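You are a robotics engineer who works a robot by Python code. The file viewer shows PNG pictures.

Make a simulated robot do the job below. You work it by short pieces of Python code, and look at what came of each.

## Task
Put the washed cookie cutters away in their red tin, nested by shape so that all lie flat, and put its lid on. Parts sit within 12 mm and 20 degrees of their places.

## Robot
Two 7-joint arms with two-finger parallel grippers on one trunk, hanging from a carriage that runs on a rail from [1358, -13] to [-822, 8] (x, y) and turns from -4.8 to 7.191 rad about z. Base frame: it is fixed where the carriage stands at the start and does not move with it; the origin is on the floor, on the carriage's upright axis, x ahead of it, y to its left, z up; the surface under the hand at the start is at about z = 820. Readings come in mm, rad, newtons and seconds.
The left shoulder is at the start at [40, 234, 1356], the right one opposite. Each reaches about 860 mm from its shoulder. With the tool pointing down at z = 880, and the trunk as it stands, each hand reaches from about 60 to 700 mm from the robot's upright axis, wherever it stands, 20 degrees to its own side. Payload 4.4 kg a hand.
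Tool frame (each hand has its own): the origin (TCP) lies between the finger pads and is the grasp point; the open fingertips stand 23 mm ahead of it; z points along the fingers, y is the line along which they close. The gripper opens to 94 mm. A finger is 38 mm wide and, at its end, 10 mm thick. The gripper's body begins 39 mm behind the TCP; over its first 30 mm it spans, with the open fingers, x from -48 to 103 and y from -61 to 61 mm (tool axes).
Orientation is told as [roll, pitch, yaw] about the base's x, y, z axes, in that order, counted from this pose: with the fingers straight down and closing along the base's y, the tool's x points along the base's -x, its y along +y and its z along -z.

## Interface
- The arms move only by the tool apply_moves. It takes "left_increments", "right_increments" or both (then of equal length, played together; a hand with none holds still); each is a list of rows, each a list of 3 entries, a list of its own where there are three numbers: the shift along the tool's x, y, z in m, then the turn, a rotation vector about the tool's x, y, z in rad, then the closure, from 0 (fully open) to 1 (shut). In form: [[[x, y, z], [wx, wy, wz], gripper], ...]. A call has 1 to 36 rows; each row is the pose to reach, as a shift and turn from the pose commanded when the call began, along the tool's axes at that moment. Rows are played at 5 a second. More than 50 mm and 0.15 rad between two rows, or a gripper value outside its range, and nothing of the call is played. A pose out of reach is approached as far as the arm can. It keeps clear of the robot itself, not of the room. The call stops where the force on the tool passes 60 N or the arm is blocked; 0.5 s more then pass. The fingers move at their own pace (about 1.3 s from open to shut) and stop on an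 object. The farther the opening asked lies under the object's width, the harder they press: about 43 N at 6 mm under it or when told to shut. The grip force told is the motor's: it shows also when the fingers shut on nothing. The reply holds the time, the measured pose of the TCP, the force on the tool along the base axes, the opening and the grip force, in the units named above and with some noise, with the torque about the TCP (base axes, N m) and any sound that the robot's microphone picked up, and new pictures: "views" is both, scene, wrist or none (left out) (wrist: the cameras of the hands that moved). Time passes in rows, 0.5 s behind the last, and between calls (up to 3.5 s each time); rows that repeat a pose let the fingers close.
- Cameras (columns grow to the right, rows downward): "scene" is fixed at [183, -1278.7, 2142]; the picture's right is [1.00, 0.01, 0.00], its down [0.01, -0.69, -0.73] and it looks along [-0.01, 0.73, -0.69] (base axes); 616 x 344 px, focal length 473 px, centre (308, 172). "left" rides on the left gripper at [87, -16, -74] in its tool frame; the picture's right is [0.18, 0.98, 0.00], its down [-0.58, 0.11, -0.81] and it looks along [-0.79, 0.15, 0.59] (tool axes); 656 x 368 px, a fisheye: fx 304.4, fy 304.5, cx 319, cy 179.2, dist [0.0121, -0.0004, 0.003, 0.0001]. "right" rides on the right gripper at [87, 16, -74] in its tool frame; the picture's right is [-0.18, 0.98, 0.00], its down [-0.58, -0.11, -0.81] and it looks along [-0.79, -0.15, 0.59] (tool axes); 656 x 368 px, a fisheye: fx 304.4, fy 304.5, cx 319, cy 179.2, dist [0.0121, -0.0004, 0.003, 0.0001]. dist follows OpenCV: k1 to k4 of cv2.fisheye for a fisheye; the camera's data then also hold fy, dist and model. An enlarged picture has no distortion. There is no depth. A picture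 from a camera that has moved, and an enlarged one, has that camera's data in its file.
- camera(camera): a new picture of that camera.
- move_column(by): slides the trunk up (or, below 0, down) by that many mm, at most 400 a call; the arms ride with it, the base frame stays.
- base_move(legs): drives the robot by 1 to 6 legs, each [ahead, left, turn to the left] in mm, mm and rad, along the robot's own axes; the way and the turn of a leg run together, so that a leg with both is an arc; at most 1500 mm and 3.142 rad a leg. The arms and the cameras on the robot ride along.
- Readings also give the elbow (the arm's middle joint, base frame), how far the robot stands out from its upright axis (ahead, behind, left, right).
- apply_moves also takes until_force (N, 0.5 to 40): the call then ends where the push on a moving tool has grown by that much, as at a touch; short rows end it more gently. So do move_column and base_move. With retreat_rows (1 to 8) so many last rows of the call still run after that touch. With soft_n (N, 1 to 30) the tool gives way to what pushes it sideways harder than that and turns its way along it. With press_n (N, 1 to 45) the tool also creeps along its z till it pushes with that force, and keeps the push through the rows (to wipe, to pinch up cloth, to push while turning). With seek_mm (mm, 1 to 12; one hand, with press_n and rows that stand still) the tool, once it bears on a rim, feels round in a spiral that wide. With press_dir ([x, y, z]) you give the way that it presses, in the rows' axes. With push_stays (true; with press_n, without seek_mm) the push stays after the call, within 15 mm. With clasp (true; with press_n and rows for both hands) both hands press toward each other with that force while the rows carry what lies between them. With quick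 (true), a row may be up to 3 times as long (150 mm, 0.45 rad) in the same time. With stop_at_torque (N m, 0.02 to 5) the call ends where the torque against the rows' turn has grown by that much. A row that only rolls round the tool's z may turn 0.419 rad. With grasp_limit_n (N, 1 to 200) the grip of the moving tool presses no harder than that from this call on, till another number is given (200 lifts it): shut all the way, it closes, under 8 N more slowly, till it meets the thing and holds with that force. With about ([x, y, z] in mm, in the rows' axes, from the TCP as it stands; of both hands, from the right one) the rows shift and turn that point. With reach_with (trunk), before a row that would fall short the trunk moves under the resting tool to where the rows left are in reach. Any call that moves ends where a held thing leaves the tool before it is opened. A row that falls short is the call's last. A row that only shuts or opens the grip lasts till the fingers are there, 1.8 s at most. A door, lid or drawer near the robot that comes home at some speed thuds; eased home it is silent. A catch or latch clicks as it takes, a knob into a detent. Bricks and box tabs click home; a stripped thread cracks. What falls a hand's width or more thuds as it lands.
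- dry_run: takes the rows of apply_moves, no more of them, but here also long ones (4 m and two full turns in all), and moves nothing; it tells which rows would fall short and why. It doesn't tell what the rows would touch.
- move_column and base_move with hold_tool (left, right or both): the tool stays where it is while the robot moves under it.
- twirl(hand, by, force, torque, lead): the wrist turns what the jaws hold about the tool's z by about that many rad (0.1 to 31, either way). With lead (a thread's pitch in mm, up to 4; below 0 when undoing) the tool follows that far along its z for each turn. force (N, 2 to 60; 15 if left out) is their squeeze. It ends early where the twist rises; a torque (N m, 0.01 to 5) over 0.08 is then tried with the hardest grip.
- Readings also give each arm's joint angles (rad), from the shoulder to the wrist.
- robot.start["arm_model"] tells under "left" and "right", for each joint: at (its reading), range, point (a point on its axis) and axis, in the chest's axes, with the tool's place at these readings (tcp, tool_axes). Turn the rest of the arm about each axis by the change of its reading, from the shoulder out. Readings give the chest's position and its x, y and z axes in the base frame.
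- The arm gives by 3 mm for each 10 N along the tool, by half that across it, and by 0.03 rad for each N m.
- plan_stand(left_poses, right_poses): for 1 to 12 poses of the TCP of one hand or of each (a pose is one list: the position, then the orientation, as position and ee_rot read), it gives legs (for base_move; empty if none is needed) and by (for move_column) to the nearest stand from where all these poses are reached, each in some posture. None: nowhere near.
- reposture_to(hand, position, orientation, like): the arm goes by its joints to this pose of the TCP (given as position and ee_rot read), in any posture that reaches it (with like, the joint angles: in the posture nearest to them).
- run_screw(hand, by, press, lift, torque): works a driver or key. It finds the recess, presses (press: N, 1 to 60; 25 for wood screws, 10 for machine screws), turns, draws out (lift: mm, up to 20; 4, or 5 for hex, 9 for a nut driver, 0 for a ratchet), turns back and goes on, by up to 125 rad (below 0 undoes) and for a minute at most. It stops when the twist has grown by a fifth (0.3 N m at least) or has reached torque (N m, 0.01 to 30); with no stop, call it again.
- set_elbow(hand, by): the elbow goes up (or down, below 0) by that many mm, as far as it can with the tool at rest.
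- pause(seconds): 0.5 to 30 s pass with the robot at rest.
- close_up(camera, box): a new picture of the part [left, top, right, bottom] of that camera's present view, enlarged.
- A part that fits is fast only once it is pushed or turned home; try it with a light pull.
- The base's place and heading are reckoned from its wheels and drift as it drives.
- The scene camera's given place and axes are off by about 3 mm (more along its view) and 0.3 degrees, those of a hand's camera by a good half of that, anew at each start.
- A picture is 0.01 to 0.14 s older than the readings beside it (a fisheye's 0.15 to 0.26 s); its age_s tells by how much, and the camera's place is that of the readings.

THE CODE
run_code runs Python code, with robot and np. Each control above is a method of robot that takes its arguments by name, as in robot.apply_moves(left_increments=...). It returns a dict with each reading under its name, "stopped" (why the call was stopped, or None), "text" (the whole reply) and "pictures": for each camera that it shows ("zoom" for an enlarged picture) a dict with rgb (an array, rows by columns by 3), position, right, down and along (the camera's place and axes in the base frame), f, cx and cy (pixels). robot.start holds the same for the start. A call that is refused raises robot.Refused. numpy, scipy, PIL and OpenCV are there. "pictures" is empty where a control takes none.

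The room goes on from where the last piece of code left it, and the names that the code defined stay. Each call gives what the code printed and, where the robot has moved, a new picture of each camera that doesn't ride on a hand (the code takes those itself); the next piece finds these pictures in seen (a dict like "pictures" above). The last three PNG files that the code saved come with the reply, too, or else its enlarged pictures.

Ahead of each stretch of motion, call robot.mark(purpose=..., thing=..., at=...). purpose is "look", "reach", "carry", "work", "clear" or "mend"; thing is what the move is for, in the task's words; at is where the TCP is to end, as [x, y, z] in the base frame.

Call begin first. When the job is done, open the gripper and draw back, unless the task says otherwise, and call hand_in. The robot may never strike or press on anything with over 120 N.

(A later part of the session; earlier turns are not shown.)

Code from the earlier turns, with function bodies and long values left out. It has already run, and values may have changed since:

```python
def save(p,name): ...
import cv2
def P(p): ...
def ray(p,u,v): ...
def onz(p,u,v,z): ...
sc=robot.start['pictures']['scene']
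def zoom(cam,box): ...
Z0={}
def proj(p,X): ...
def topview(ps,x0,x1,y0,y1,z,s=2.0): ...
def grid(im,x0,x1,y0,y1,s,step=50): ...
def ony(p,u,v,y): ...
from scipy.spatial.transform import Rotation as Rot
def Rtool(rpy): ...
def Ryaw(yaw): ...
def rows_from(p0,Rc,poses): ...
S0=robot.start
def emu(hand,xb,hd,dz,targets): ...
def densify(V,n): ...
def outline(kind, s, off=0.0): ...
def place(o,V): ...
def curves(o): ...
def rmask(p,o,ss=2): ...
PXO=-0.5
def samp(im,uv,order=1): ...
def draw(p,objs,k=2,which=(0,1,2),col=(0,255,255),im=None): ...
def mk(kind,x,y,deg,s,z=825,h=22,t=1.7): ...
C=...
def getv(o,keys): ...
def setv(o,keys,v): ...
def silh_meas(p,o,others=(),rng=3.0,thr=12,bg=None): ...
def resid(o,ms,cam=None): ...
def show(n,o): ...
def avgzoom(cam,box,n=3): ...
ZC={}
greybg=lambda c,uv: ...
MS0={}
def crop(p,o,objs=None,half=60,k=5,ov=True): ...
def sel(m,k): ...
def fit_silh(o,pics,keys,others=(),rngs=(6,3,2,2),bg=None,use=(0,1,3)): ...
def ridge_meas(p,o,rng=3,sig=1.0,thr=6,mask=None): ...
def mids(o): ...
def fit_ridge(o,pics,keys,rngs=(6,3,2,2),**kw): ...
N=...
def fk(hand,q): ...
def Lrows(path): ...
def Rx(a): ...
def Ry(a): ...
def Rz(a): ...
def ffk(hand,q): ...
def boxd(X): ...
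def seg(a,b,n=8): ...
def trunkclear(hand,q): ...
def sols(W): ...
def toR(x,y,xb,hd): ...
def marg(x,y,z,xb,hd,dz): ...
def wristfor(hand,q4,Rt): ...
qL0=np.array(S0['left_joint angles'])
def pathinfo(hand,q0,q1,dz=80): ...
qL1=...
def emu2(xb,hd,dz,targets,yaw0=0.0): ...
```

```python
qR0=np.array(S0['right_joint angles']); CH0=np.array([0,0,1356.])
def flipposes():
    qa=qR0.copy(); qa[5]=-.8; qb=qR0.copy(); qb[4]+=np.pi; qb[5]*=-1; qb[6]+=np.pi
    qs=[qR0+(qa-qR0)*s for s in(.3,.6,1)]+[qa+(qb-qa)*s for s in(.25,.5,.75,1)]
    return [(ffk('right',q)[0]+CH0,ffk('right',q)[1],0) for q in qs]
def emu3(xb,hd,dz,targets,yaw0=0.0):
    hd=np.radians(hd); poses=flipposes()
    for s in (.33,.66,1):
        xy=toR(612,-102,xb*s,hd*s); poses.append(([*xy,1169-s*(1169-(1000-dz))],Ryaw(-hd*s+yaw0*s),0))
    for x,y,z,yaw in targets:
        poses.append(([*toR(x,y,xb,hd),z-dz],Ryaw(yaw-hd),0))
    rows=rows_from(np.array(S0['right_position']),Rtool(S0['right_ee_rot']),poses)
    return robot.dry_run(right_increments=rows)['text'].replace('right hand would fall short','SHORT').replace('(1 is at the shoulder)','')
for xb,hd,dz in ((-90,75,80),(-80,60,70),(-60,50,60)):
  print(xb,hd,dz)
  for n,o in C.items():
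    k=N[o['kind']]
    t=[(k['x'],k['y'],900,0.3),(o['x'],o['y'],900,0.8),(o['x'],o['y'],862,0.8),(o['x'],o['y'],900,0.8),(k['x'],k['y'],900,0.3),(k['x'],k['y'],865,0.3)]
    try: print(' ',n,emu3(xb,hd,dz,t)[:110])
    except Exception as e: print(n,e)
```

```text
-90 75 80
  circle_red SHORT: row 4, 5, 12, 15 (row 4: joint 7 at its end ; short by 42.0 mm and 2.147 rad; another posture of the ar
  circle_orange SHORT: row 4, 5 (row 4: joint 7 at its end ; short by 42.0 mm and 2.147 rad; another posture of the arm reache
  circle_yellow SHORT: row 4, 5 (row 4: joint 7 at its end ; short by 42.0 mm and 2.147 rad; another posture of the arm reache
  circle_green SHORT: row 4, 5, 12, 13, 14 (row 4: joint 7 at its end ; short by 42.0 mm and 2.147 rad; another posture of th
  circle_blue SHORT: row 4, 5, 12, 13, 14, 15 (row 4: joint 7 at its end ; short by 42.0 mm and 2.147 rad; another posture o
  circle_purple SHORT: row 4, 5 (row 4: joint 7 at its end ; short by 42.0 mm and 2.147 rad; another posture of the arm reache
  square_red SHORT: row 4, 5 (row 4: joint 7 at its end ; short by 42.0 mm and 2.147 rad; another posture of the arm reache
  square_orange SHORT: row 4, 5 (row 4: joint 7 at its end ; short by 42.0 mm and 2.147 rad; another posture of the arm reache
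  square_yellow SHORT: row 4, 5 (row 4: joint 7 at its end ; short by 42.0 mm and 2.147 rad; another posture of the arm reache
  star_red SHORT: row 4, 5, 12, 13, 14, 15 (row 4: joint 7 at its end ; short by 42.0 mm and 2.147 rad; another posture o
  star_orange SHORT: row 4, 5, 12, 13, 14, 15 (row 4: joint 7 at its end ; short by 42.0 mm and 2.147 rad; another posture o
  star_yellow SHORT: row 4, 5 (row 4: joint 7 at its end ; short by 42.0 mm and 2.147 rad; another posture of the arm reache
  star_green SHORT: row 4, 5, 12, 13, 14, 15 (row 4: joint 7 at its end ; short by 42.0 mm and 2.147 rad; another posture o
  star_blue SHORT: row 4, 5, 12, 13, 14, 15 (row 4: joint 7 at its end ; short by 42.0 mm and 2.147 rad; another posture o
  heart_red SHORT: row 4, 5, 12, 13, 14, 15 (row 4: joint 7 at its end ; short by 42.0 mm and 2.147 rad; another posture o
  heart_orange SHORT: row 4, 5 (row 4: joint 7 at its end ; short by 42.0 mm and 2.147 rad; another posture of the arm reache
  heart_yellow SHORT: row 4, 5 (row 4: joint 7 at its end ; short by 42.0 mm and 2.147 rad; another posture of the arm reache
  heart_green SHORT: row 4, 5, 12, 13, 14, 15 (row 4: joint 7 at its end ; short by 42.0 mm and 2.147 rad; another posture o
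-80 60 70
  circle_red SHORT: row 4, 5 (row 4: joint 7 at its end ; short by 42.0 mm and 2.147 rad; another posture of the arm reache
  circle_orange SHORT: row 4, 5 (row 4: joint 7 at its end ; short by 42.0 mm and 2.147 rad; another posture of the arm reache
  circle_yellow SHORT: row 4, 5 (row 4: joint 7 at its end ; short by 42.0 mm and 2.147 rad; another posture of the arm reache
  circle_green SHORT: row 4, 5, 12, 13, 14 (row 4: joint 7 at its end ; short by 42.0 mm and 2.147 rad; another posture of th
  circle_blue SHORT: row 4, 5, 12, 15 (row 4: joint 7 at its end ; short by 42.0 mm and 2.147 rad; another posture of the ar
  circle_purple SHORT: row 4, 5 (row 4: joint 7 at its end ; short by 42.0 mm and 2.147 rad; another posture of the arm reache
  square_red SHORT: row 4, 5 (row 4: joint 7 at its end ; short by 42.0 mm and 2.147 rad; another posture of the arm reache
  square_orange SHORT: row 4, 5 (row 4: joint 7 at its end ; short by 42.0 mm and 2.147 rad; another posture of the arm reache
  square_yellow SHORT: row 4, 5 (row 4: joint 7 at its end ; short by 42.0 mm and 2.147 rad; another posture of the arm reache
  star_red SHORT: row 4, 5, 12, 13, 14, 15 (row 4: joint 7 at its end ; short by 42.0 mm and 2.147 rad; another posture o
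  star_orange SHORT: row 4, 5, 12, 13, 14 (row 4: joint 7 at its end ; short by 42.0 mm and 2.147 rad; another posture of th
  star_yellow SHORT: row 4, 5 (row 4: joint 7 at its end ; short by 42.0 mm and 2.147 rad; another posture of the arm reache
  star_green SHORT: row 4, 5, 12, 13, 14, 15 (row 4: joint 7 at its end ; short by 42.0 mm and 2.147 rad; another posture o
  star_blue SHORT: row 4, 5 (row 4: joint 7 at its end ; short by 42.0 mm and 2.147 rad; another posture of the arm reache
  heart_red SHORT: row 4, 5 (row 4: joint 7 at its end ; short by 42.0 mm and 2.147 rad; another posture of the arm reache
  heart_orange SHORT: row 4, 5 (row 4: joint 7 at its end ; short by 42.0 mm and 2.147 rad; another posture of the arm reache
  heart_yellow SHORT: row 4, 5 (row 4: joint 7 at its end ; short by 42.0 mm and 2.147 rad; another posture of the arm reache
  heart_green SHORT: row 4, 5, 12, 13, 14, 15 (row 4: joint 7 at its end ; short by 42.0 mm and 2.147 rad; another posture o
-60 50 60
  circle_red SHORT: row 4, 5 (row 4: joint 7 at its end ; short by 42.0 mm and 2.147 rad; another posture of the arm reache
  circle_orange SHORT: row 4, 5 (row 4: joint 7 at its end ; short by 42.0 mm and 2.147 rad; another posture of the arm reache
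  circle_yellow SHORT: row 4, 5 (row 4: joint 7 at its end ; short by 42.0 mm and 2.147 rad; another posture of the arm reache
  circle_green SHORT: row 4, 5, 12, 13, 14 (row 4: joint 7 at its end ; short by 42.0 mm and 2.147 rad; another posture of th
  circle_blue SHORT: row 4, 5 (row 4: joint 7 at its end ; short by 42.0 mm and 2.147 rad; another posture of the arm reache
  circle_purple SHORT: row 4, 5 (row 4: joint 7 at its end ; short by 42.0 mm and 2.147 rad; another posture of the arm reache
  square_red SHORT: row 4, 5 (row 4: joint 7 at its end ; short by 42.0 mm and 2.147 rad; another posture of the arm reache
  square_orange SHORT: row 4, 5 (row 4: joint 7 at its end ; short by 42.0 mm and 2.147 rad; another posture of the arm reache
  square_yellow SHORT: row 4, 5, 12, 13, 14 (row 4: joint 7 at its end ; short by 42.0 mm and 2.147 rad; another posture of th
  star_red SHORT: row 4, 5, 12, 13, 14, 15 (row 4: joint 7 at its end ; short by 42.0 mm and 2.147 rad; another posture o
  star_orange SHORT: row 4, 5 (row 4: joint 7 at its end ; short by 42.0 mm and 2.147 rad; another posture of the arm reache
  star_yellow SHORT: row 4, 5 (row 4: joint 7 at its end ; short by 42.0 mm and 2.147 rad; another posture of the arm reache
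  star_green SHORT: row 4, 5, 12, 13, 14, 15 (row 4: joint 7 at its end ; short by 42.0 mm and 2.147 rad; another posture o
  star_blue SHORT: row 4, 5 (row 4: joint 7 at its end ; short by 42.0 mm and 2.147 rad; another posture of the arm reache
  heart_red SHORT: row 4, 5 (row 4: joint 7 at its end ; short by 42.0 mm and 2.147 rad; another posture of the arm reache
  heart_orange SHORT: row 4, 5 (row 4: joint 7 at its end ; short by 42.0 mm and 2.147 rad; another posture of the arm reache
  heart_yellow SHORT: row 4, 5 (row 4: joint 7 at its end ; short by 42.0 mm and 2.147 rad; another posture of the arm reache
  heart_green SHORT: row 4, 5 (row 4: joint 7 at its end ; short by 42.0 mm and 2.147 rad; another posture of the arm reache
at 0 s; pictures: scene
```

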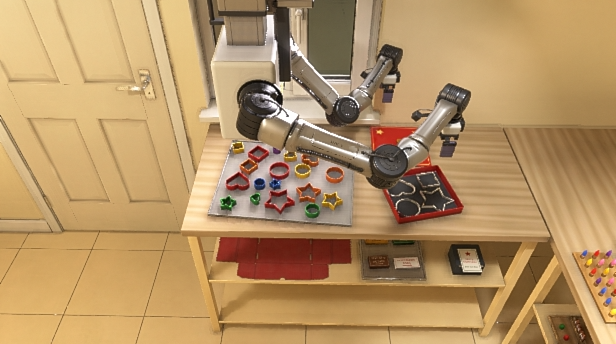

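```python
def flipposes(q6s=(1.3,.8,.4,.15,-.15,-.4,-.8,-1.2),n2=7):
    qs=[]
    for a in q6s:
        q=qR0.copy(); q[5]=a; qs.append(q)
    qa=qs[-1]; qb=qR0.copy(); qb[4]+=np.pi; qb[5]*=-1; qb[6]+=np.pi
    qs+=[qa+(qb-qa)*s for s in np.arange(1,n2+1)/n2]
    return [(ffk('right',q)[0]+CH0,ffk('right',q)[1],0) for q in qs]
def dry(poses): return robot.dry_run(right_increments=rows_from(np.array(S0['right_position']),Rtool(S0['right_ee_rot']),poses))['text']
print(dry(flipposes()))
# test of the branch: a yaw that only the other branch allows
p0=np.array(S0['right_position'])
for sg in(1,-1):
    print(sg,'noflip',dry([(p0,Ryaw(sg*a),0) for a in(.7,1.4,2.0)])[:120]); print(sg,'flip',dry(flipposes()+[(p0,Ryaw(sg*a),0) for a in(.7,1.4,2.0)])[:120])
```

```text
right hand would fall short: row 9, 10, 11, 12 (row 9: joint 7 at its end (1 is at the shoulder); short by 28.0 mm and 2.426 rad; another posture of the arm reaches the last pose; with reach_with the robot looks for a place from which the rows are in reach)
1 noflip right hand would fall short: row 2, 3 (row 2: joint 7 at its end (1 is at the shoulder); short by 0.0 mm and 0.576 rad; 
1 flip right hand would fall short: row 9, 10, 11, 12, 17, 18 (row 9: joint 7 at its end (1 is at the shoulder); short by 28.0 
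-1 noflip every row is in reach
-1 flip right hand would fall short: row 9, 10, 11, 12 (row 9: joint 7 at its end (1 is at the shoulder); short by 28.0 mm and 2
at 0 s; pictures: scene
```

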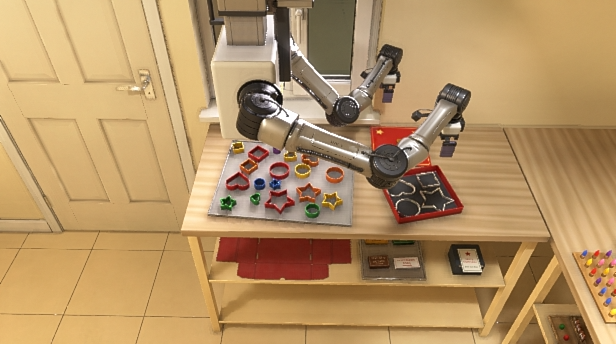

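```python
def rows_from(p0,Rc,poses):
    out=[]; qp=np.array([0,0,0,1.])
    for p,R,g in poses:
        q=Rot.from_matrix(Rc.T@R).as_quat()
        if q@qp<0: q=-q
        qp=q; s=np.linalg.norm(q[:3]); rv=q[:3]/s*2*np.arctan2(s,q[3]) if s>1e-9 else np.zeros(3)
        out.append([[float(a) for a in Rc.T@(np.asarray(p,float)-p0)/1000],[float(a) for a in rv],float(g)])
    return out
def flipposes(q6s=(1.0,.3,-.3),n2=7,d7=-2.0):
    qs=[]
    for a in q6s:
        q=qR0.copy(); q[5]=a; qs.append(q)
    qa=qs[-1]; qb=qR0.copy(); qb[4]+=np.pi; qb[5]*=-1; qb[6]+=np.pi+d7
    qs+=[qa+(qb-qa)*s for s in np.arange(1,n2+1)/n2]
    return [(ffk('right',q)[0]+CH0,ffk('right',q)[1],0) for q in qs]
for d7 in(-2,-3.3):
    fp=flipposes(d7=d7); rw=rows_from(p0,Rtool(S0['right_ee_rot']),fp); print(np.round([r[1] for r in rw],2).tolist()); print(dry(fp))
```

```text
[[-0.63, -0.5, 0.0], [-1.18, -0.94, 0.0], [-1.65, -1.31, 0.0], [-2.09, -0.99, 0.54], [-2.4, -0.63, 1.15], [-2.52, -0.26, 1.83], [-2.39, 0.08, 2.58], [-1.95, 0.3, 3.34], [-1.11, 0.3, 3.98], [0.0, 0.0, 4.28]]
every row is in reach
[[-0.63, -0.5, 0.0], [-1.18, -0.94, 0.0], [-1.65, -1.31, 0.0], [-1.98, -1.17, 0.44], [-2.16, -1.02, 0.99], [-2.14, -0.85, 1.6], [-1.88, -0.66, 2.2], [-1.38, -0.45, 2.7], [-0.72, -0.22, 2.98], [0.0, 0.0, 2.98]]
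every row is in reach
at 0 s; pictures: scene
```

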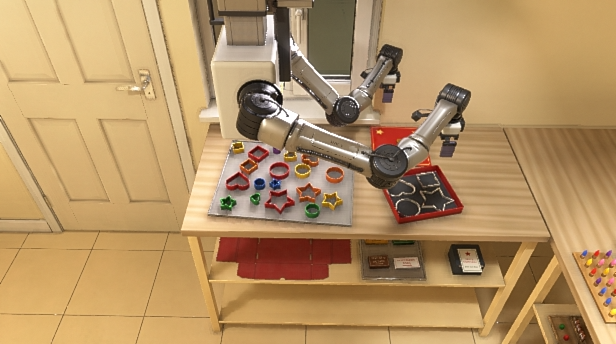

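```python
def emu3(xb,hd,dz,targets,yaw0=0.6):
    hd=np.radians(hd); poses=flipposes(d7=-2)
    for s in (.33,.66,1):
        xy=toR(612,-102,xb*s,hd*s); poses.append(([*xy,1169-s*(1169-(1000-dz))],Ryaw(2*(1-s)+(yaw0-hd)*s),0))
    for x,y,z,yaw in targets:
        poses.append(([*toR(x,y,xb,hd),z-dz],Ryaw(yaw-hd),0))
    rows=rows_from(np.array(S0['right_position']),Rtool(S0['right_ee_rot']),poses)
    return robot.dry_run(right_increments=rows)['text'].replace('right hand would fall short','SHORT').replace('(1 is at the shoulder)','')
for xb,hd,dz in ((-100,90,80),(-90,75,80),(-80,60,70),(-60,50,60)):
  print(xb,hd,dz)
  for n,o in C.items():
    k=N[o['kind']]
    t=[(k['x'],k['y'],900,0.6),(o['x'],o['y'],900,1.2),(o['x'],o['y'],862,1.2),(o['x'],o['y'],900,1.2),(k['x'],k['y'],900,0.6),(k['x'],k['y'],865,0.6)]
    try: 
        s=emu3(xb,hd,dz,t)
        if 'every' not in s: print(' ',n,s[:120])
    except Exception as e: print(n,e)
```

```text
-100 90 80
  circle_red SHORT: row 13, 15, 16, 17, 18 (row 13: joint 7 at its end ; short by 284.0 mm and 8.692 rad; another posture of the arm 
  circle_orange SHORT: row 13, 15, 16, 17, 18 (row 13: joint 7 at its end ; short by 284.0 mm and 8.692 rad; another posture of the arm 
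  circle_yellow SHORT: row 13, 15, 16, 17, 18 (row 13: joint 7 at its end ; short by 284.0 mm and 8.692 rad; another posture of the arm 
  circle_green SHORT: row 13, 15, 16, 17, 18 (row 13: joint 7 at its end ; short by 284.0 mm and 8.692 rad; another posture of the arm 
  circle_blue SHORT: row 13, 15, 16, 17, 18 (row 13: joint 7 at its end ; short by 284.0 mm and 8.692 rad; another posture of the arm 
  circle_purple SHORT: row 13, 15, 16, 17, 18 (row 13: joint 7 at its end ; short by 284.0 mm and 8.692 rad; another posture of the arm 
  square_red SHORT: row 13, 15, 19 (row 13: joint 7 at its end ; short by 284.0 mm and 8.692 rad; another posture of the arm reaches 
  square_orange SHORT: row 13, 15, 16, 17, 18, 19 (row 13: joint 7 at its end ; short by 284.0 mm and 8.692 rad; another posture of the 
  square_yellow SHORT: row 13, 15 (row 13: joint 7 at its end ; short by 284.0 mm and 8.692 rad; another posture of the arm reaches the 
  star_red SHORT: row 13, 15, 16, 17, 18 (row 13: joint 7 at its end ; short by 284.0 mm and 8.692 rad; another posture of the arm 
  star_orange SHORT: row 13, 15, 16, 17, 18 (row 13: joint 7 at its end ; short by 284.0 mm and 8.692 rad; another posture of the arm 
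  star_yellow SHORT: row 13, 15, 16, 17, 18 (row 13: joint 7 at its end ; short by 284.0 mm and 8.692 rad; another posture of the arm 
  star_green SHORT: row 13, 15, 16, 17, 18 (row 13: joint 7 at its end ; short by 284.0 mm and 8.692 rad; another posture of the arm 
  star_blue SHORT: row 13, 15, 16, 17, 18 (row 13: joint 7 at its end ; short by 284.0 mm and 8.692 rad; another posture of the arm 
  heart_red SHORT: row 13, 15, 16, 17, 18 (row 13: joint 7 at its end ; short by 284.0 mm and 8.692 rad; another posture of the arm 
  heart_orange SHORT: row 13, 15, 16, 17, 18 (row 13: joint 7 at its end ; short by 284.0 mm and 8.692 rad; another posture of the arm 
  heart_yellow SHORT: row 13, 15, 16, 17, 18 (row 13: joint 7 at its end ; short by 284.0 mm and 8.692 rad; another posture of the arm 
  heart_green SHORT: row 13, 15, 16, 17, 18 (row 13: joint 7 at its end ; short by 284.0 mm and 8.692 rad; another posture of the arm 
-90 75 80
  circle_red SHORT: row 13, 15, 18 (row 13: joint 7 at its end ; short by 236.0 mm and 8.709 rad; another posture of the arm reaches 
  circle_orange SHORT: row 13 (row 13: joint 7 at its end ; short by 236.0 mm and 8.709 rad; another posture of the arm reaches the last
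  circle_yellow SHORT: row 13 (row 13: joint 7 at its end ; short by 236.0 mm and 8.709 rad; another posture of the arm reaches the last
  circle_green SHORT: row 13, 15, 16, 17 (row 13: joint 7 at its end ; short by 236.0 mm and 8.709 rad; another posture of the arm reac
  circle_blue SHORT: row 13, 15, 16, 17, 18 (row 13: joint 7 at its end ; short by 236.0 mm and 8.709 rad; another posture of the arm 
  circle_purple SHORT: row 13 (row 13: joint 7 at its end ; short by 236.0 mm and 8.709 rad; another posture of the arm reaches the last
  square_red SHORT: row 13 (row 13: joint 7 at its end ; short by 236.0 mm and 8.709 rad; another posture of the arm reaches the last
  square_orange SHORT: row 13 (row 13: joint 7 at its end ; short by 236.0 mm and 8.709 rad; another posture of the arm reaches the last
  square_yellow SHORT: row 13 (row 13: joint 7 at its end ; short by 236.0 mm and 8.709 rad; another posture of the arm reaches the last
  star_red SHORT: row 13, 14, 15, 16, 17, 18, 19 (row 13: joint 7 at its end ; short by 236.0 mm and 8.709 rad; another posture of 
  star_orange SHORT: row 13, 14, 15, 16, 17, 18, 19 (row 13: joint 7 at its end ; short by 236.0 mm and 8.709 rad; another posture of 
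  star_yellow SHORT: row 13, 14, 15, 18, 19 (row 13: joint 7 at its end ; short by 236.0 mm and 8.709 rad; another posture of the arm 
  star_green SHORT: row 13, 14, 15, 16, 17, 18, 19 (row 13: joint 7 at its end ; short by 236.0 mm and 8.709 rad; another posture of 
  star_blue SHORT: row 13, 14, 15, 16, 17, 18, 19 (row 13: joint 7 at its end ; short by 236.0 mm and 8.709 rad; another posture of 
  heart_red SHORT: row 13, 15, 16, 17, 18 (row 13: joint 7 at its end ; short by 236.0 mm and 8.709 rad; another posture of the arm 
  heart_orange SHORT: row 13 (row 13: joint 7 at its end ; short by 236.0 mm and 8.709 rad; another posture of the arm reaches the last
  heart_yellow SHORT: row 13 (row 13: joint 7 at its end ; short by 236.0 mm and 8.709 rad; another posture of the arm reaches the last
  heart_green SHORT: row 13, 15, 16, 17, 18 (row 13: joint 7 at its end ; short by 236.0 mm and 8.709 rad; another posture of the arm 
-80 60 70
circle_red row 18 goes too far
circle_orange row 18 goes too far
circle_yellow row 18 goes too far
circle_green row 18 goes too far
circle_blue row 18 goes too far
circle_purple row 18 goes too far
square_red row 18 goes too far
square_orange row 18 goes too far
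square_yellow row 18 goes too far
star_red row 18 goes too far
star_orange row 18 goes too far
star_yellow row 18 goes too far
star_green row 18 goes too far
star_blue row 18 goes too far
heart_red row 18 goes too far
heart_orange row 18 goes too far
heart_yellow row 18 goes too far
heart_green row 18 goes too far
-60 50 60
circle_red row 18 goes too far
circle_orange row 18 goes too far
circle_yellow row 18 goes too far
circle_green row 18 goes too far
circle_blue row 18 goes too far
circle_purple row 18 goes too far
square_red row 18 goes too far
square_orange row 18 goes too far
square_yellow row 18 goes too far
star_red row 18 goes too far
star_orange row 18 goes too far
star_yellow row 18 goes too far
star_green row 18 goes too far
star_blue row 18 goes too far
heart_red row 18 goes too far
heart_orange row 18 goes too far
heart_yellow row 18 goes too far
heart_green row 18 goes too far
at 0 s; pictures: scene
```

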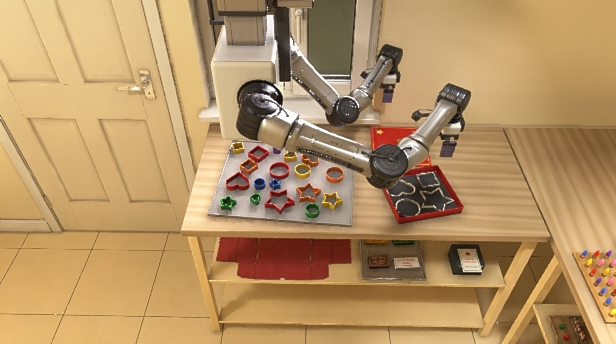

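```python
def emu3(xb,hd,dz,targets,yr=0.5):
    hd=np.radians(hd); poses=flipposes(d7=-2)
    for s in (.33,.66,1):
        xy=toR(612,-102,xb*s,hd*s); poses.append(([*xy,1169-s*(1169-(1000-dz))],Ryaw(2*(1-s)+yr*s),0))
    for x,y,z in targets:
        poses.append(([*toR(x,y,xb,hd),z-dz],Ryaw(yr),0))
    rows=rows_from(np.array(S0['right_position']),Rtool(S0['right_ee_rot']),poses)
    return robot.dry_run(right_increments=rows)['text'].replace('right hand would fall short','SHORT').replace('(1 is at the shoulder)','')
for xb,hd,dz in ((-90,75,80),(-80,60,70),(-60,50,60),(-50,45,70)):
  print(xb,hd,dz)
  for n,o in C.items():
    k=N[o['kind']]
    t=[(k['x'],k['y'],900),(o['x'],o['y'],900),(o['x'],o['y'],862),(o['x'],o['y'],900),(k['x'],k['y'],900),(k['x'],k['y'],865)]
    try: 
        s=emu3(xb,hd,dz,t)
        if 'every' not in s: print(' ',n,s[:100])
    except Exception as e: print(n,e)
```

```text
-90 75 80
-80 60 70
-60 50 60
  square_yellow SHORT: row 15, 16, 17 (row 15: the arm would meet the robot's body; short by 41.0 mm and 0.0 rad; an
-50 45 70
  square_yellow SHORT: row 15, 16, 17 (row 15: the arm would meet the robot's body; short by 64.0 mm and 0.0 rad; an
at 0 s; pictures: scene
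```

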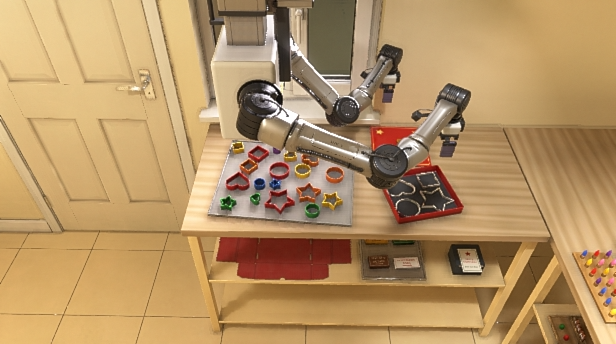

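```python
F1=zoom('right',[110,80,270,240]); F2=zoom('right',[400,50,560,210])
print(P(F1))
pR=np.array(S0['right_position']); RR=Rtool(S0['right_ee_rot'])
def drawfing(p,pos,R,w,k=2):
    im=cv2.resize(p['rgb'].astype(np.uint8),None,fx=k,fy=k,interpolation=cv2.INTER_CUBIC)
    for s in(1,-1):
        for pts in ([(19,w/2,-20),(19,w/2,23),(-19,w/2,23),(-19,w/2,-20)],[(19,w/2,23),(19,w/2+10,23),(19,w/2+10,-20)]):
            X=pos+(np.array(pts)*[1,s,1])@R.T; uv=(proj(p,X)+PXO+.5)*k-.5
            if np.abs(uv).max()<2e4: cv2.polylines(im,[(uv*16).astype(np.int32)],False,(0,255,0),1,cv2.LINE_AA,4)
    return im
save({'rgb':drawfing(F1,pR,RR,93.9)},'a.png'); save({'rgb':drawfing(F2,pR,RR,93.9)},'b.png')
u,v=proj(sc,pR); zf=zoom('scene',[u-51,v-40,u+51,v+17]); save({'rgb':drawfing(zf,pR,RR,93.9)},'c.png')
```

```text
{'position': array([ 525.6,  -86.5, 1244.1]), 'right': array([ 1.815e-01,  9.834e-01, -7.000e-04]), 'down': array([ 0.5825, -0.107 ,  0.8058]), 'along': array([ 0.7923, -0.1466, -0.5923]), 'f': 955.9, 'cx': 811.3, 'cy': 405.6, 'age_s': 0.196}
at 0 s; pictures: a.png, b.png, c.png
```

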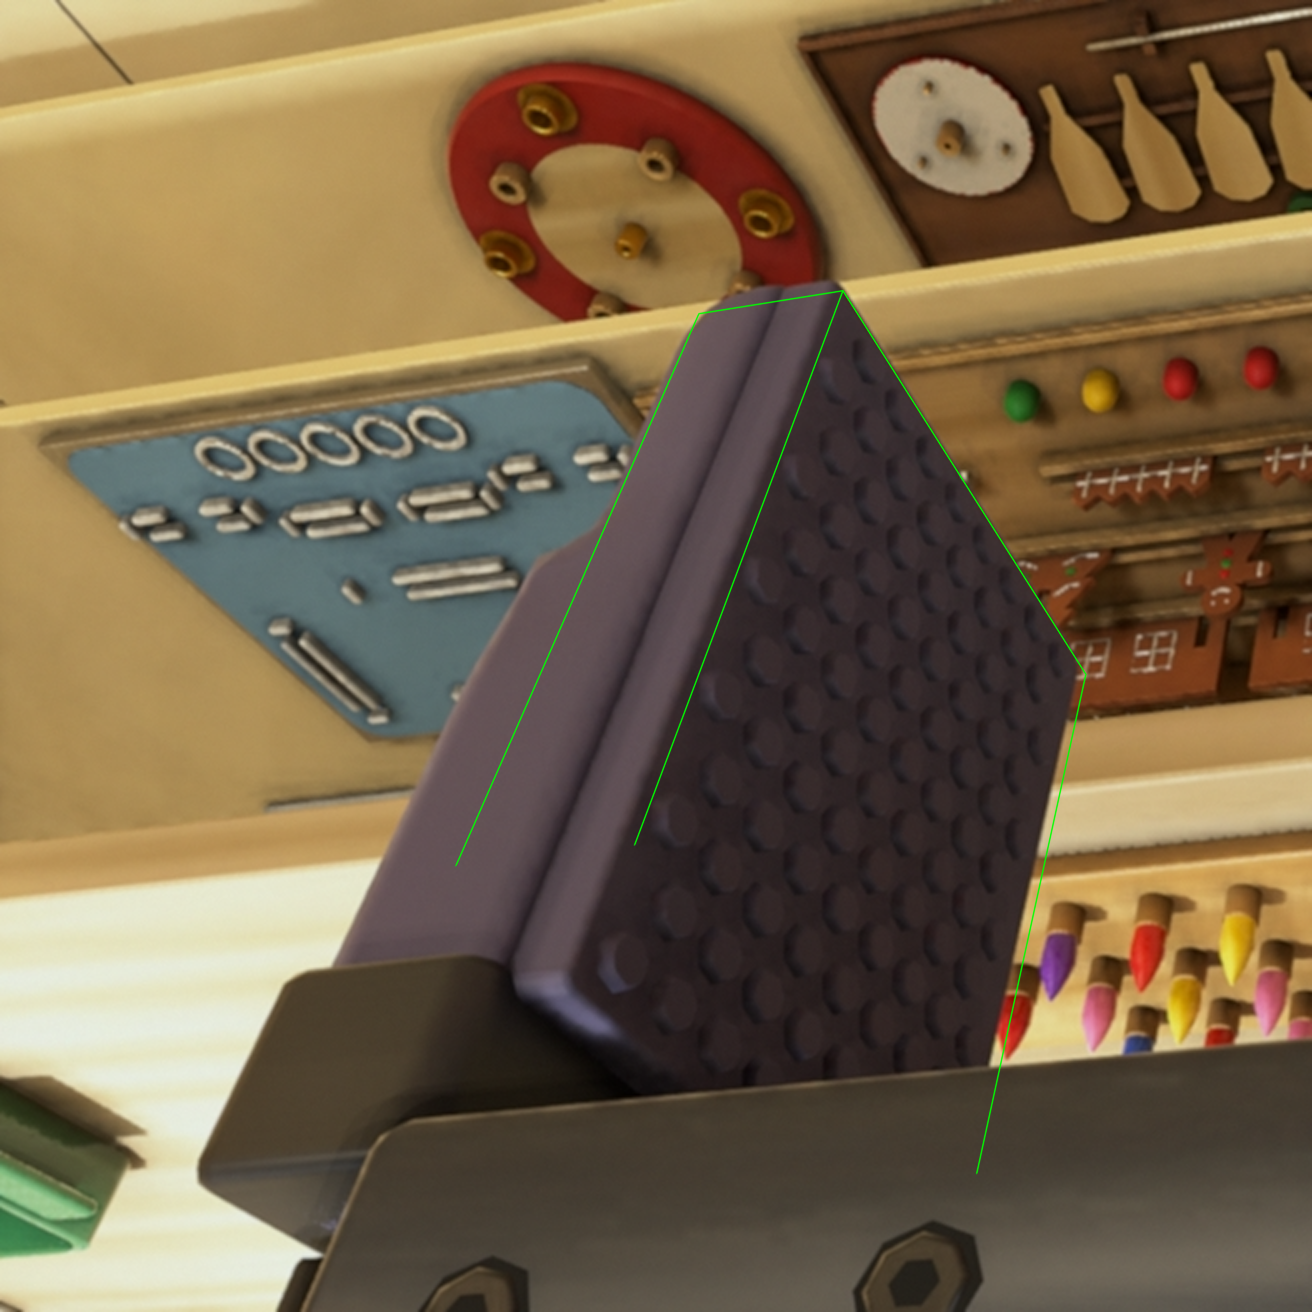

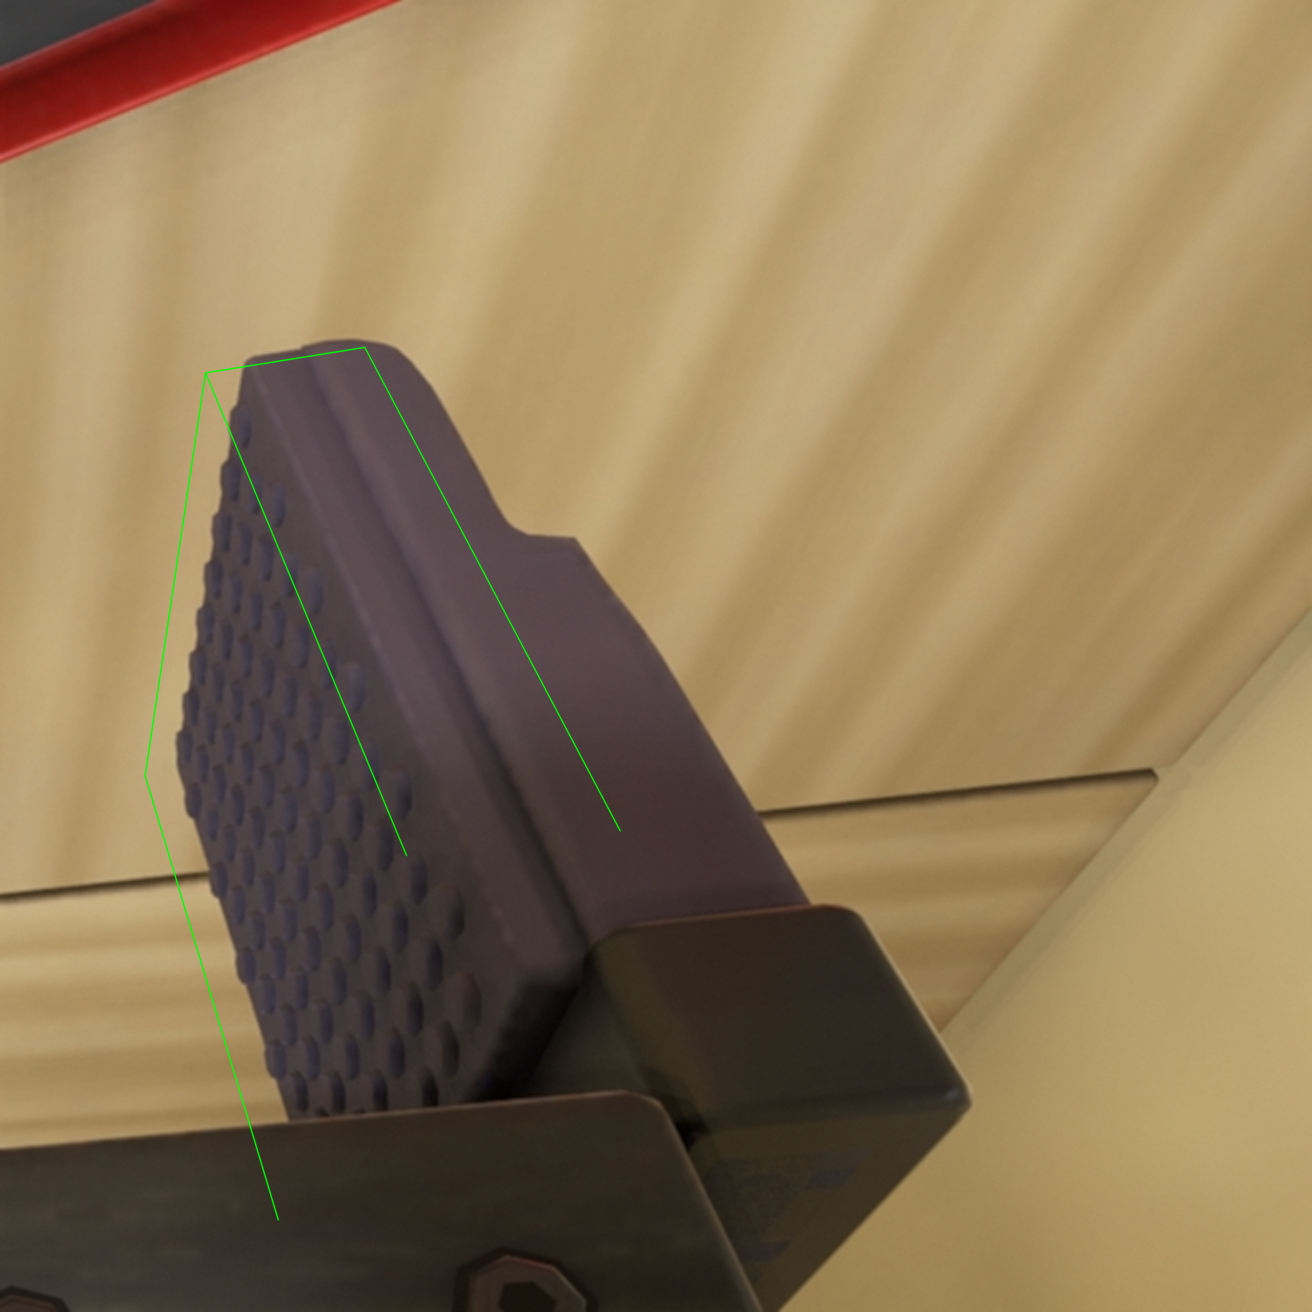

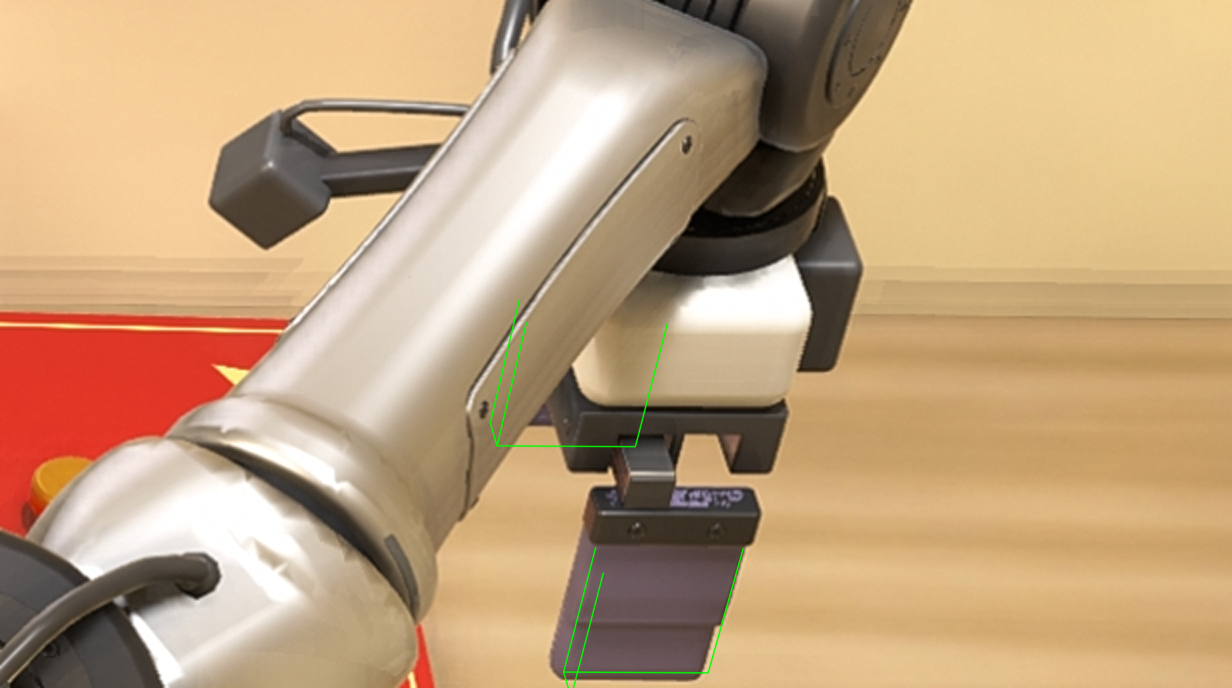

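```python
zt=Z0['tin']
for H in(32,34,36):
    print(H,[onz(zt,u/2,v/2,820+H)[:2].round(1).tolist() for u,v in((357,613),(1069,488),(777,22))],[onz(zt,u/2,v/2,820)[:2].round(1).tolist() for u,v in((344,679),(1046,560))])
b=(440,780,-170,200)
save({'rgb':grid(topview([zt],*b,853,3),*b,3)},'a.png')
# best nesting offsets for hearts
def sdist(Pts,V):
    A=V; B=np.roll(V,-1,0); d=B-A; w=Pts[:,None]-A[None]
    t=np.clip((w*d).sum(-1)/((d*d).sum(-1)+1e-12),0,1); dist=np.linalg.norm(w-t[...,None]*d,axis=-1).min(1)
    c=((A[None,:,1]>Pts[:,None,1])!=(B[None,:,1]>Pts[:,None,1]))&(Pts[:,None,0]<A[None,:,0]+(Pts[:,None,1]-A[None,:,1])*d[None,:,0]/(d[None,:,1]+1e-12))
    return np.where(c.sum(1)%2==1,-dist,dist)
hs=[np.array([24.9,21.9,60.2])*k/24.9 for k in(29.5,24.9,20.35,15.8,11.25)]
for a,b_ in zip(hs,hs[1:]):
    Vi=outline('heart',a,1.5); Vo=outline('heart',b_)
    cl=[(-sdist(Vo+[dx,0],Vi)).min() for dx in np.arange(0,8,.5)]; print(np.round(cl,1))
```

```text
32 [[501.9, -152.8], [745.5, -95.6], [691.9, 132.9]] [[501.8, -153.5], [744.3, -99.0]]
34 [[501.4, -154.5], [744.7, -97.4], [691.1, 130.7]] [[501.8, -153.5], [744.3, -99.0]]
36 [[500.9, -156.3], [743.8, -99.2], [690.3, 128.5]] [[501.8, -153.5], [744.3, -99.0]]
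[-0.6 -0.3 -0.1  0.2  0.5  0.7  0.9  1.1  1.4  1.7  2.2  2.3  2.   1.6
  1.3  1. ]
[-0.6 -0.4 -0.2  0.1  0.5  0.6  0.8  1.1  1.4  1.8  2.   2.2  1.9  1.6
  1.2  0.9]
[-0.6 -0.4 -0.2 -0.   0.4  0.6  0.7  1.   1.4  1.6  1.9  2.2  1.9  1.6
  1.2  0.9]
[-0.6 -0.4 -0.3 -0.1  0.   0.4  0.5  0.9  1.1  1.4  1.8  2.1  1.9  1.6
  1.2  0.9]
at 0 s; pictures: a.png
```

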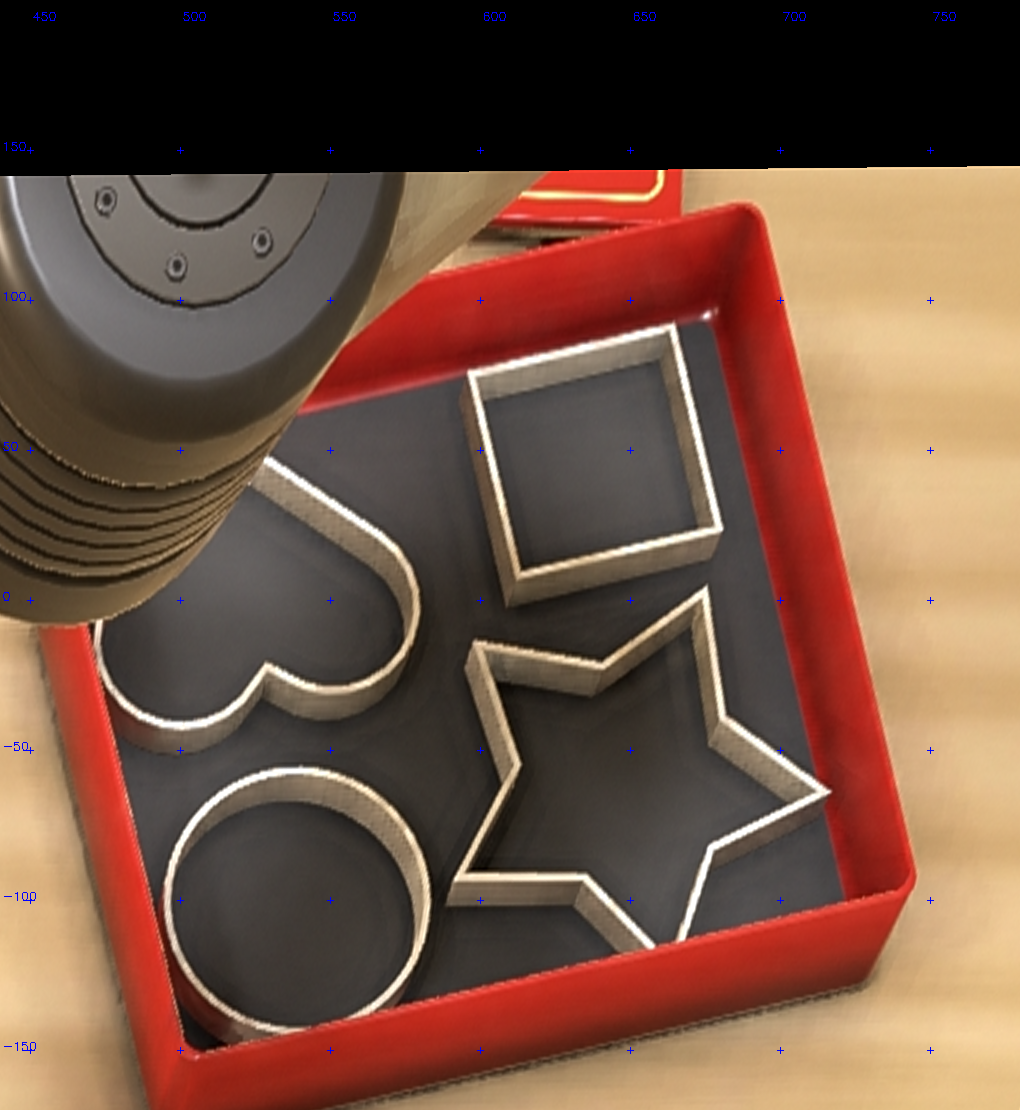

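```python
for n,k in zip(['red','orange','yellow','green'],(24.9,20.35,15.8,11.25)): C['heart_'+n]['s']=list(np.array([24.9,21.9,60.2])*k/24.9)
C['square_yellow'].update(s=[22.2],x=-128,y=247,h=22)
for n in C: C[n].update(h=22.0,t=1.5)
for n in ['square_yellow','heart_yellow','heart_green','heart_orange']:
    C[n],MS0[n],e=fit_silh(C[n],[ZC[n]],['x','y','th'],[],bg=greybg,rngs=(3,2,2)); show(n,C[n]); print(e)
TIN=dict(x=596.2,y=-11.3,th=np.radians(13.2),a=126.,b=119.5)
def tinpoly(off=2): return place(TIN,densify([(TIN['a']-off,-TIN['b']+off),(TIN['a']-off,TIN['b']-off),(-TIN['a']+off,TIN['b']-off),(-TIN['a']+off,-TIN['b']+off)],2))
LV=dict(red=1,orange=2,yellow=3,green=4,blue=5,purple=6)
def goal(n):
    o=C[n]; k=N[o['kind']]; g=dict(o); lv=LV[n.split('_')[1]]
    xy=place(k,np.array([[5.5*lv if o['kind']=='heart' else 0,0]]))[0]; g.update(x=xy[0],y=xy[1],th=k['th'],z=k['z']); return g
SYM=dict(circle=36,square=4,star=5,heart=1)
def grasps(n):
    # (local xy of TCP, local angle of closing axis, width)
    o=C[n]; s=o['s']; out=[]
    if o['kind']=='circle': out=[((0,0),a,2*s[0]) for a in np.radians(np.arange(0,180,10))]
    if o['kind']=='square': out=[((0,0),a,2*s[0]) for a in (0,np.pi/2)]
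    if o['kind']=='star':
        R,r=s; sl=(R*np.cos(np.pi/5)-r)/(R*np.sin(np.pi/5)); no=min(r+18.5*sl,R*np.cos(np.pi/5))
        for k in range(5):
            a=k*2*np.pi/5; u=np.array([np.cos(a),np.sin(a)])
            if n=='star_red': ni=r-1.65; out.append((-u*(no+ni)/2,a,no-ni))
            else: out.append((u*(R-no)/2,a,R+no))
    if o['kind']=='heart':
        r,d,L=s; al=np.arctan2(d,L)+np.arcsin(r/np.hypot(L,d))
        for sg in(1,-1):
            nn=np.array([np.sin(al),sg*np.cos(al)]); tt=np.array([np.cos(al),-sg*np.sin(al)]); f=L*np.sin(al); b=d*np.cos(al)+r
            out.append((nn*(f-b)/2+tt*d*np.sin(al),np.arctan2(nn[1],nn[0]),f+b))
    return out
def fingers(xy,yaw,w0,w1,th=10.5):
    out=[]
    for s in(1,-1):
        V=densify([(19,s*w0/2),(19,s*(w1/2+th)),(-19,s*(w1/2+th)),(-19,s*w0/2)],8); out.append(place(dict(x=xy[0],y=xy[1],th=yaw),V))
    return np.vstack(out)
def clear(F,objs): return min([sdist(F,place(o,outline(o['kind'],o['s']))).min() for o in objs]+[99])
def options(n,ontray,intin):
    o=C[n]; g=goal(n); res=[]
    for xy,a,w in grasps(n):
        for fl in(0,np.pi):
            y0=(o['th']+a-np.pi/2+fl+.5)%(2*np.pi)-.5; p0_=place(o,np.array([xy]))[0]
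            c0=clear(fingers(p0_,y0,w,min(w+10,94)),[C[k] for k in ontray if k!=n and np.hypot(C[k]['x']-o['x'],C[k]['y']-o['y'])<150])
            for k in range(SYM[o['kind']]):
                g2=dict(g,th=g['th']+k*2*np.pi/SYM[o['kind']]); d=(g2['th']-o['th']+np.pi)%(2*np.pi)-np.pi
                if abs(d)>1.3 and o['kind']!='heart': continue
                p1=place(g2,np.array([xy]))[0]; F=fingers(p1,y0+d,w,w+7)
                c1=min(-sdist(F,tinpoly()).max(),clear(F,[goal(m) for m in intin]) if n.endswith('red') else 99)
                res.append(dict(xy=np.array(xy,float),a=a-np.pi/2+fl,w=w,y0=y0,d=d,c0=c0,c1=c1))
    return res
ORDER=['star_red','circle_red','heart_red','square_red']+['%s_%s'%(k,c) for c in['orange','yellow','green','blue','purple'] for k in['star','circle','heart','square'] if '%s_%s'%(k,c) in C]
for i,n in enumerate(ORDER):
    op=options(n,ORDER[i:],ORDER[:i])
    sc_=lambda r:min(r['c0'],8)+min(r['c1'],8)*1.5-abs(r['y0']-1.5)*2-abs(r['y0']+r['d']-1.2)*2-abs(r['d'])
    op.sort(key=sc_,reverse=True)
    print(n,' | '.join('y0 %.0f y1 %.0f w %.0f c %.1f %.1f'%(np.degrees(r['y0']),np.degrees(r['y0']+r['d']),r['w'],r['c0'],r['c1']) for r in op[:4]))
```

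```text
square_yellow  x -128.2 y 247.2 th 16.2 s [22.2] z 825.0 h 22.00 t 1.50 0.2529842609618005
heart_yellow   x 90.6 y 200.9 th -30.5 s [15.8 13.9 38.2] z 825.0 h 22.00 t 1.50 0.26807622008586807
heart_green    x -23.0 y -49.7 th 172.9 s [11.25  9.89 27.2 ] z 825.0 h 22.00 t 1.50 0.20541668386021372
heart_orange   x 177.2 y 174.7 th 58.5 s [20.35 17.9  49.2 ] z 825.0 h 22.00 t 1.50 0.22970148439157378
star_red y0 79 y1 85 w 10 c 16.9 64.5 | y0 43 y1 49 w 10 c 38.3 21.2 | y0 115 y1 49 w 10 c 17.4 21.2 | y0 115 y1 121 w 10 c 17.4 12.7
circle_red y0 50 y1 50 w 81 c 12.6 6.2 | y0 40 y1 50 w 81 c 15.5 6.2 | y0 50 y1 60 w 81 c 12.6 5.6 | y0 90 y1 50 w 81 c 6.7 6.2
heart_red y0 48 y1 60 w 82 c 2.7 11.7 | y0 133 y1 146 w 82 c 10.9 3.0 | y0 228 y1 240 w 82 c 2.7 11.7 | y0 313 y1 326 w 82 c 10.9 3.0
square_red y0 52 y1 103 w 62 c 14.8 11.5 | y0 142 y1 103 w 62 c 7.8 11.5 | y0 52 y1 13 w 62 c 14.8 3.6 | y0 232 y1 283 w 62 c 14.8 11.5
star_orange y0 67 y1 49 w 87 c 7.9 25.2 | y0 67 y1 121 w 87 c 7.9 17.4 | y0 139 y1 121 w 87 c 25.0 17.4 | y0 -5 y1 49 w 87 c 11.4 25.2
circle_orange y0 80 y1 60 w 71 c 42.6 9.0 | y0 90 y1 60 w 71 c 45.7 9.0 | y0 70 y1 60 w 71 c 40.1 9.0 | y0 60 y1 60 w 71 c 40.7 9.0
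heart_orange y0 16 y1 60 w 67 c 9.6 13.2 | y0 101 y1 146 w 67 c 2.4 10.4 | y0 196 y1 240 w 67 c 9.6 13.2 | y0 281 y1 326 w 67 c 2.4 10.4
square_orange y0 49 y1 103 w 54 c 44.1 16.0 | y0 139 y1 103 w 54 c 63.3 16.0 | y0 49 y1 13 w 54 c 44.1 8.1 | y0 139 y1 193 w 54 c 63.3 8.1
star_yellow y0 82 y1 85 w 73 c 18.1 12.1 | y0 46 y1 49 w 73 c 45.3 29.1 | y0 82 y1 13 w 73 c 18.1 21.2 | y0 154 y1 85 w 73 c 12.0 12.1
circle_yellow y0 80 y1 70 w 63 c 42.9 10.0 | y0 90 y1 70 w 63 c 49.7 10.0 | y0 70 y1 70 w 63 c 37.2 10.0 | y0 80 y1 80 w 63 c 42.9 9.1
heart_yellow y0 12 y1 146 w 52 c 18.5 14.8 | y0 107 y1 240 w 52 c 25.3 14.8 | y0 192 y1 326 w 52 c 18.5 14.8 | y0 287 y1 420 w 52 c 25.3 14.8
square_yellow y0 106 y1 103 w 44 c 99.0 20.6 | y0 16 y1 13 w 44 c 99.0 12.7 | y0 196 y1 193 w 44 c 99.0 12.7 | y0 286 y1 283 w 44 c 99.0 20.6
star_green y0 101 y1 85 w 59 c 35.7 20.4 | y0 65 y1 49 w 59 c 43.8 32.0 | y0 65 y1 121 w 59 c 43.8 26.8 | y0 29 y1 85 w 59 c 66.3 20.4
circle_green y0 80 y1 70 w 53 c 99.0 13.8 | y0 90 y1 70 w 53 c 99.0 13.8 | y0 70 y1 70 w 53 c 99.0 13.8 | y0 80 y1 80 w 53 c 99.0 13.4
heart_green y0 130 y1 60 w 37 c 17.6 16.4 | y0 36 y1 -34 w 37 c 26.0 16.4 | y0 216 y1 146 w 37 c 26.0 16.4 | y0 310 y1 240 w 37 c 17.6 16.4
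star_blue y0 21 y1 49 w 44 c 16.4 36.0 | y0 165 y1 121 w 44 c 20.7 33.3 | y0 -15 y1 13 w 44 c 20.7 38.8 | y0 21 y1 -23 w 44 c 16.4 33.2
circle_blue y0 80 y1 70 w 44 c 99.0 17.6 | y0 90 y1 70 w 44 c 99.0 17.6 | y0 70 y1 70 w 44 c 99.0 17.6 | y0 80 y1 80 w 44 c 99.0 17.5
circle_purple y0 80 y1 70 w 35 c 99.0 21.5 | y0 90 y1 70 w 35 c 99.0 21.5 | y0 70 y1 70 w 35 c 99.0 21.5 | y0 80 y1 80 w 35 c 99.0 21.9
at 0 s; pictures: none, as the robot has not moved
```

```python
def brief(r,hands=('left','right')):
    print('t',r['time'],'stopped',r['stopped'],'| base',r.get('robot x, y, heading'),'chest',r.get('chest position'))
    for h in hands:
        if h+'_position' in r: print(' ',h,r[h+'_position'],r[h+'_ee_rot'],'F',r[h+'_contact_force'],'w',r[h+'_gripper_width'],'g',r[h+'_grasp_force'],'q',r.get(h+'_joint angles'),'elb',r.get(h+'_elbow'))
robot.mark(purpose='reach',thing='stand for the cookie cutters and the red tin',at=[440,0,1040])
r=robot.move_column(by=75); brief(r)
r=robot.set_elbow(hand='left',by=-60); brief(r); print(r['text'][:300])
last=r
def L2(path): return rows_from(np.array(last['left_position']),Rtool(last['left_ee_rot']),[(p[:3],Ryaw(p[3]),0) for p in path])
print(robot.dry_run(left_increments=L2([(400,340,1060,0),(250,325,1000,0),(110,325,985,0)]))['text'])
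```

```text
t 1.5 stopped None | base [1.4, 2.4, -0.003] chest [0.3, -0.5, 1431.2]
  left [495.4, 374.2, 1113.3] [-0.001, 0.0, 0.0] F [0.3, -0.7, -0.3] w 93.8 g 0.1 q [0.75, -0.346, 0.885, 1.737, -0.822, -1.929, -0.972] elb [301.1, 132.5, 1182.8]
  right [613.6, -102.1, 1242.9] [0.0, 0.0, 0.001] F [-0.7, -0.7, 0.2] w 93.9 g 0.1 q [1.278, 0.34, -1.145, 1.339, -1.923, 1.81, -2.246] elb [391.3, -334.8, 1337.7]
t 2.1 stopped None | base [1.4, 2.4, -0.003] chest [0.2, -0.3, 1430.7]
  left [494.7, 376.6, 1114.8] [0.0, 0.001, 0.0] F [0.3, 0.4, -0.5] w 93.8 g 0.1 q [0.696, -0.298, 0.794, 1.737, -0.742, -1.988, -0.911] elb [292.1, 144.1, 1165.2]
  right [613.7, -101.9, 1243.4] [0.0, 0.0, 0.001] F [-0.2, -0.5, 0.5] w 93.9 g 0.1 q [1.279, 0.34, -1.145, 1.339, -1.923, 1.81, -2.246] elb [391.3, -334.8, 1337.7]
time: 2.1
left_position: [494.7, 376.6, 1114.8]
left_ee_rot: [0.0, 0.001, 0.0]
left_contact_force: [0.3, 0.4, -0.5]
left_ft_torque: [-0.01, 0.01, 0.01]
left_gripper_width: 93.8
left_grasp_force: 0.1
left_joint angles: [0.696, -0.298, 0.794, 1.737, -0.742, -1.988, -0.911]
left_elbow: [292.1, 144.1, 1
left hand would fall short: row 1, 2, 3 (row 1: the arm would meet the robot's body; short by 92.0 mm and 0.0 rad; another posture of the arm reaches the last pose; with reach_with the robot looks for a place from which the rows are in reach)
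at 2 s; pictures: scene
```

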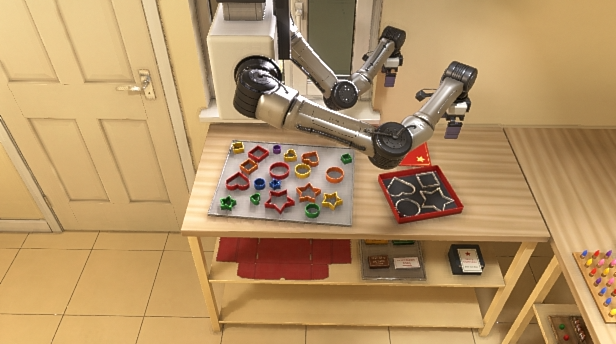

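```python
Z1={}
for n,b in dict(t1=[215,132,317,189],t2=[270,132,372,189],tin=[370,163,476,225]).items(): Z1[n]=zoom('scene',b)
save({'rgb':np.hstack([Z1['t1']['rgb'],Z1['t2']['rgb']])},'a.png')
save({'rgb':draw(Z1['tin'],N.values(),2,which=())},'b.png')
print(onz(sc,346.5,158,836))
def L3(path): return rows_from(np.array(last['left_position']),Rtool(last['left_ee_rot']),[(p[:3],Rtool([0,p[3],0]),0) for p in path])
for path in ([(480,360,1040,-.3),(400,340,1000,-.4),(250,325,985,-.3),(110,325,985,0)],[(490,372,1000,0),(400,350,960,0),(250,325,950,0),(110,325,975,0)],[(480,370,1040,-.5),(400,360,1000,-.6),(250,340,985,-.5),(130,325,975,-.2)]):
    print(robot.dry_run(left_increments=L3(path))['text'])
```

```text
[328.19220402 189.63101704 836.        ]
left hand would fall short: row 1 (row 1: the arm would meet the robot's body; short by 58.0 mm and 0.227 rad; another posture of the arm reaches the last pose; with reach_with the robot looks for a place from which the rows are in reach)
left hand would fall short: row 2 (row 2: the arm would meet the robot's body; short by 96.0 mm and 0.0 rad; another posture of the arm reaches the last pose; with reach_with the robot looks for a place from which the rows are in reach)
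left hand would fall short: row 1 (row 1: the arm would meet the robot's body; short by 64.0 mm and 0.436 rad; another posture of the arm reaches the last pose; with reach_with the robot looks for a place from which the rows are in reach)
at 2 s; pictures: scene, a.png, b.png
```

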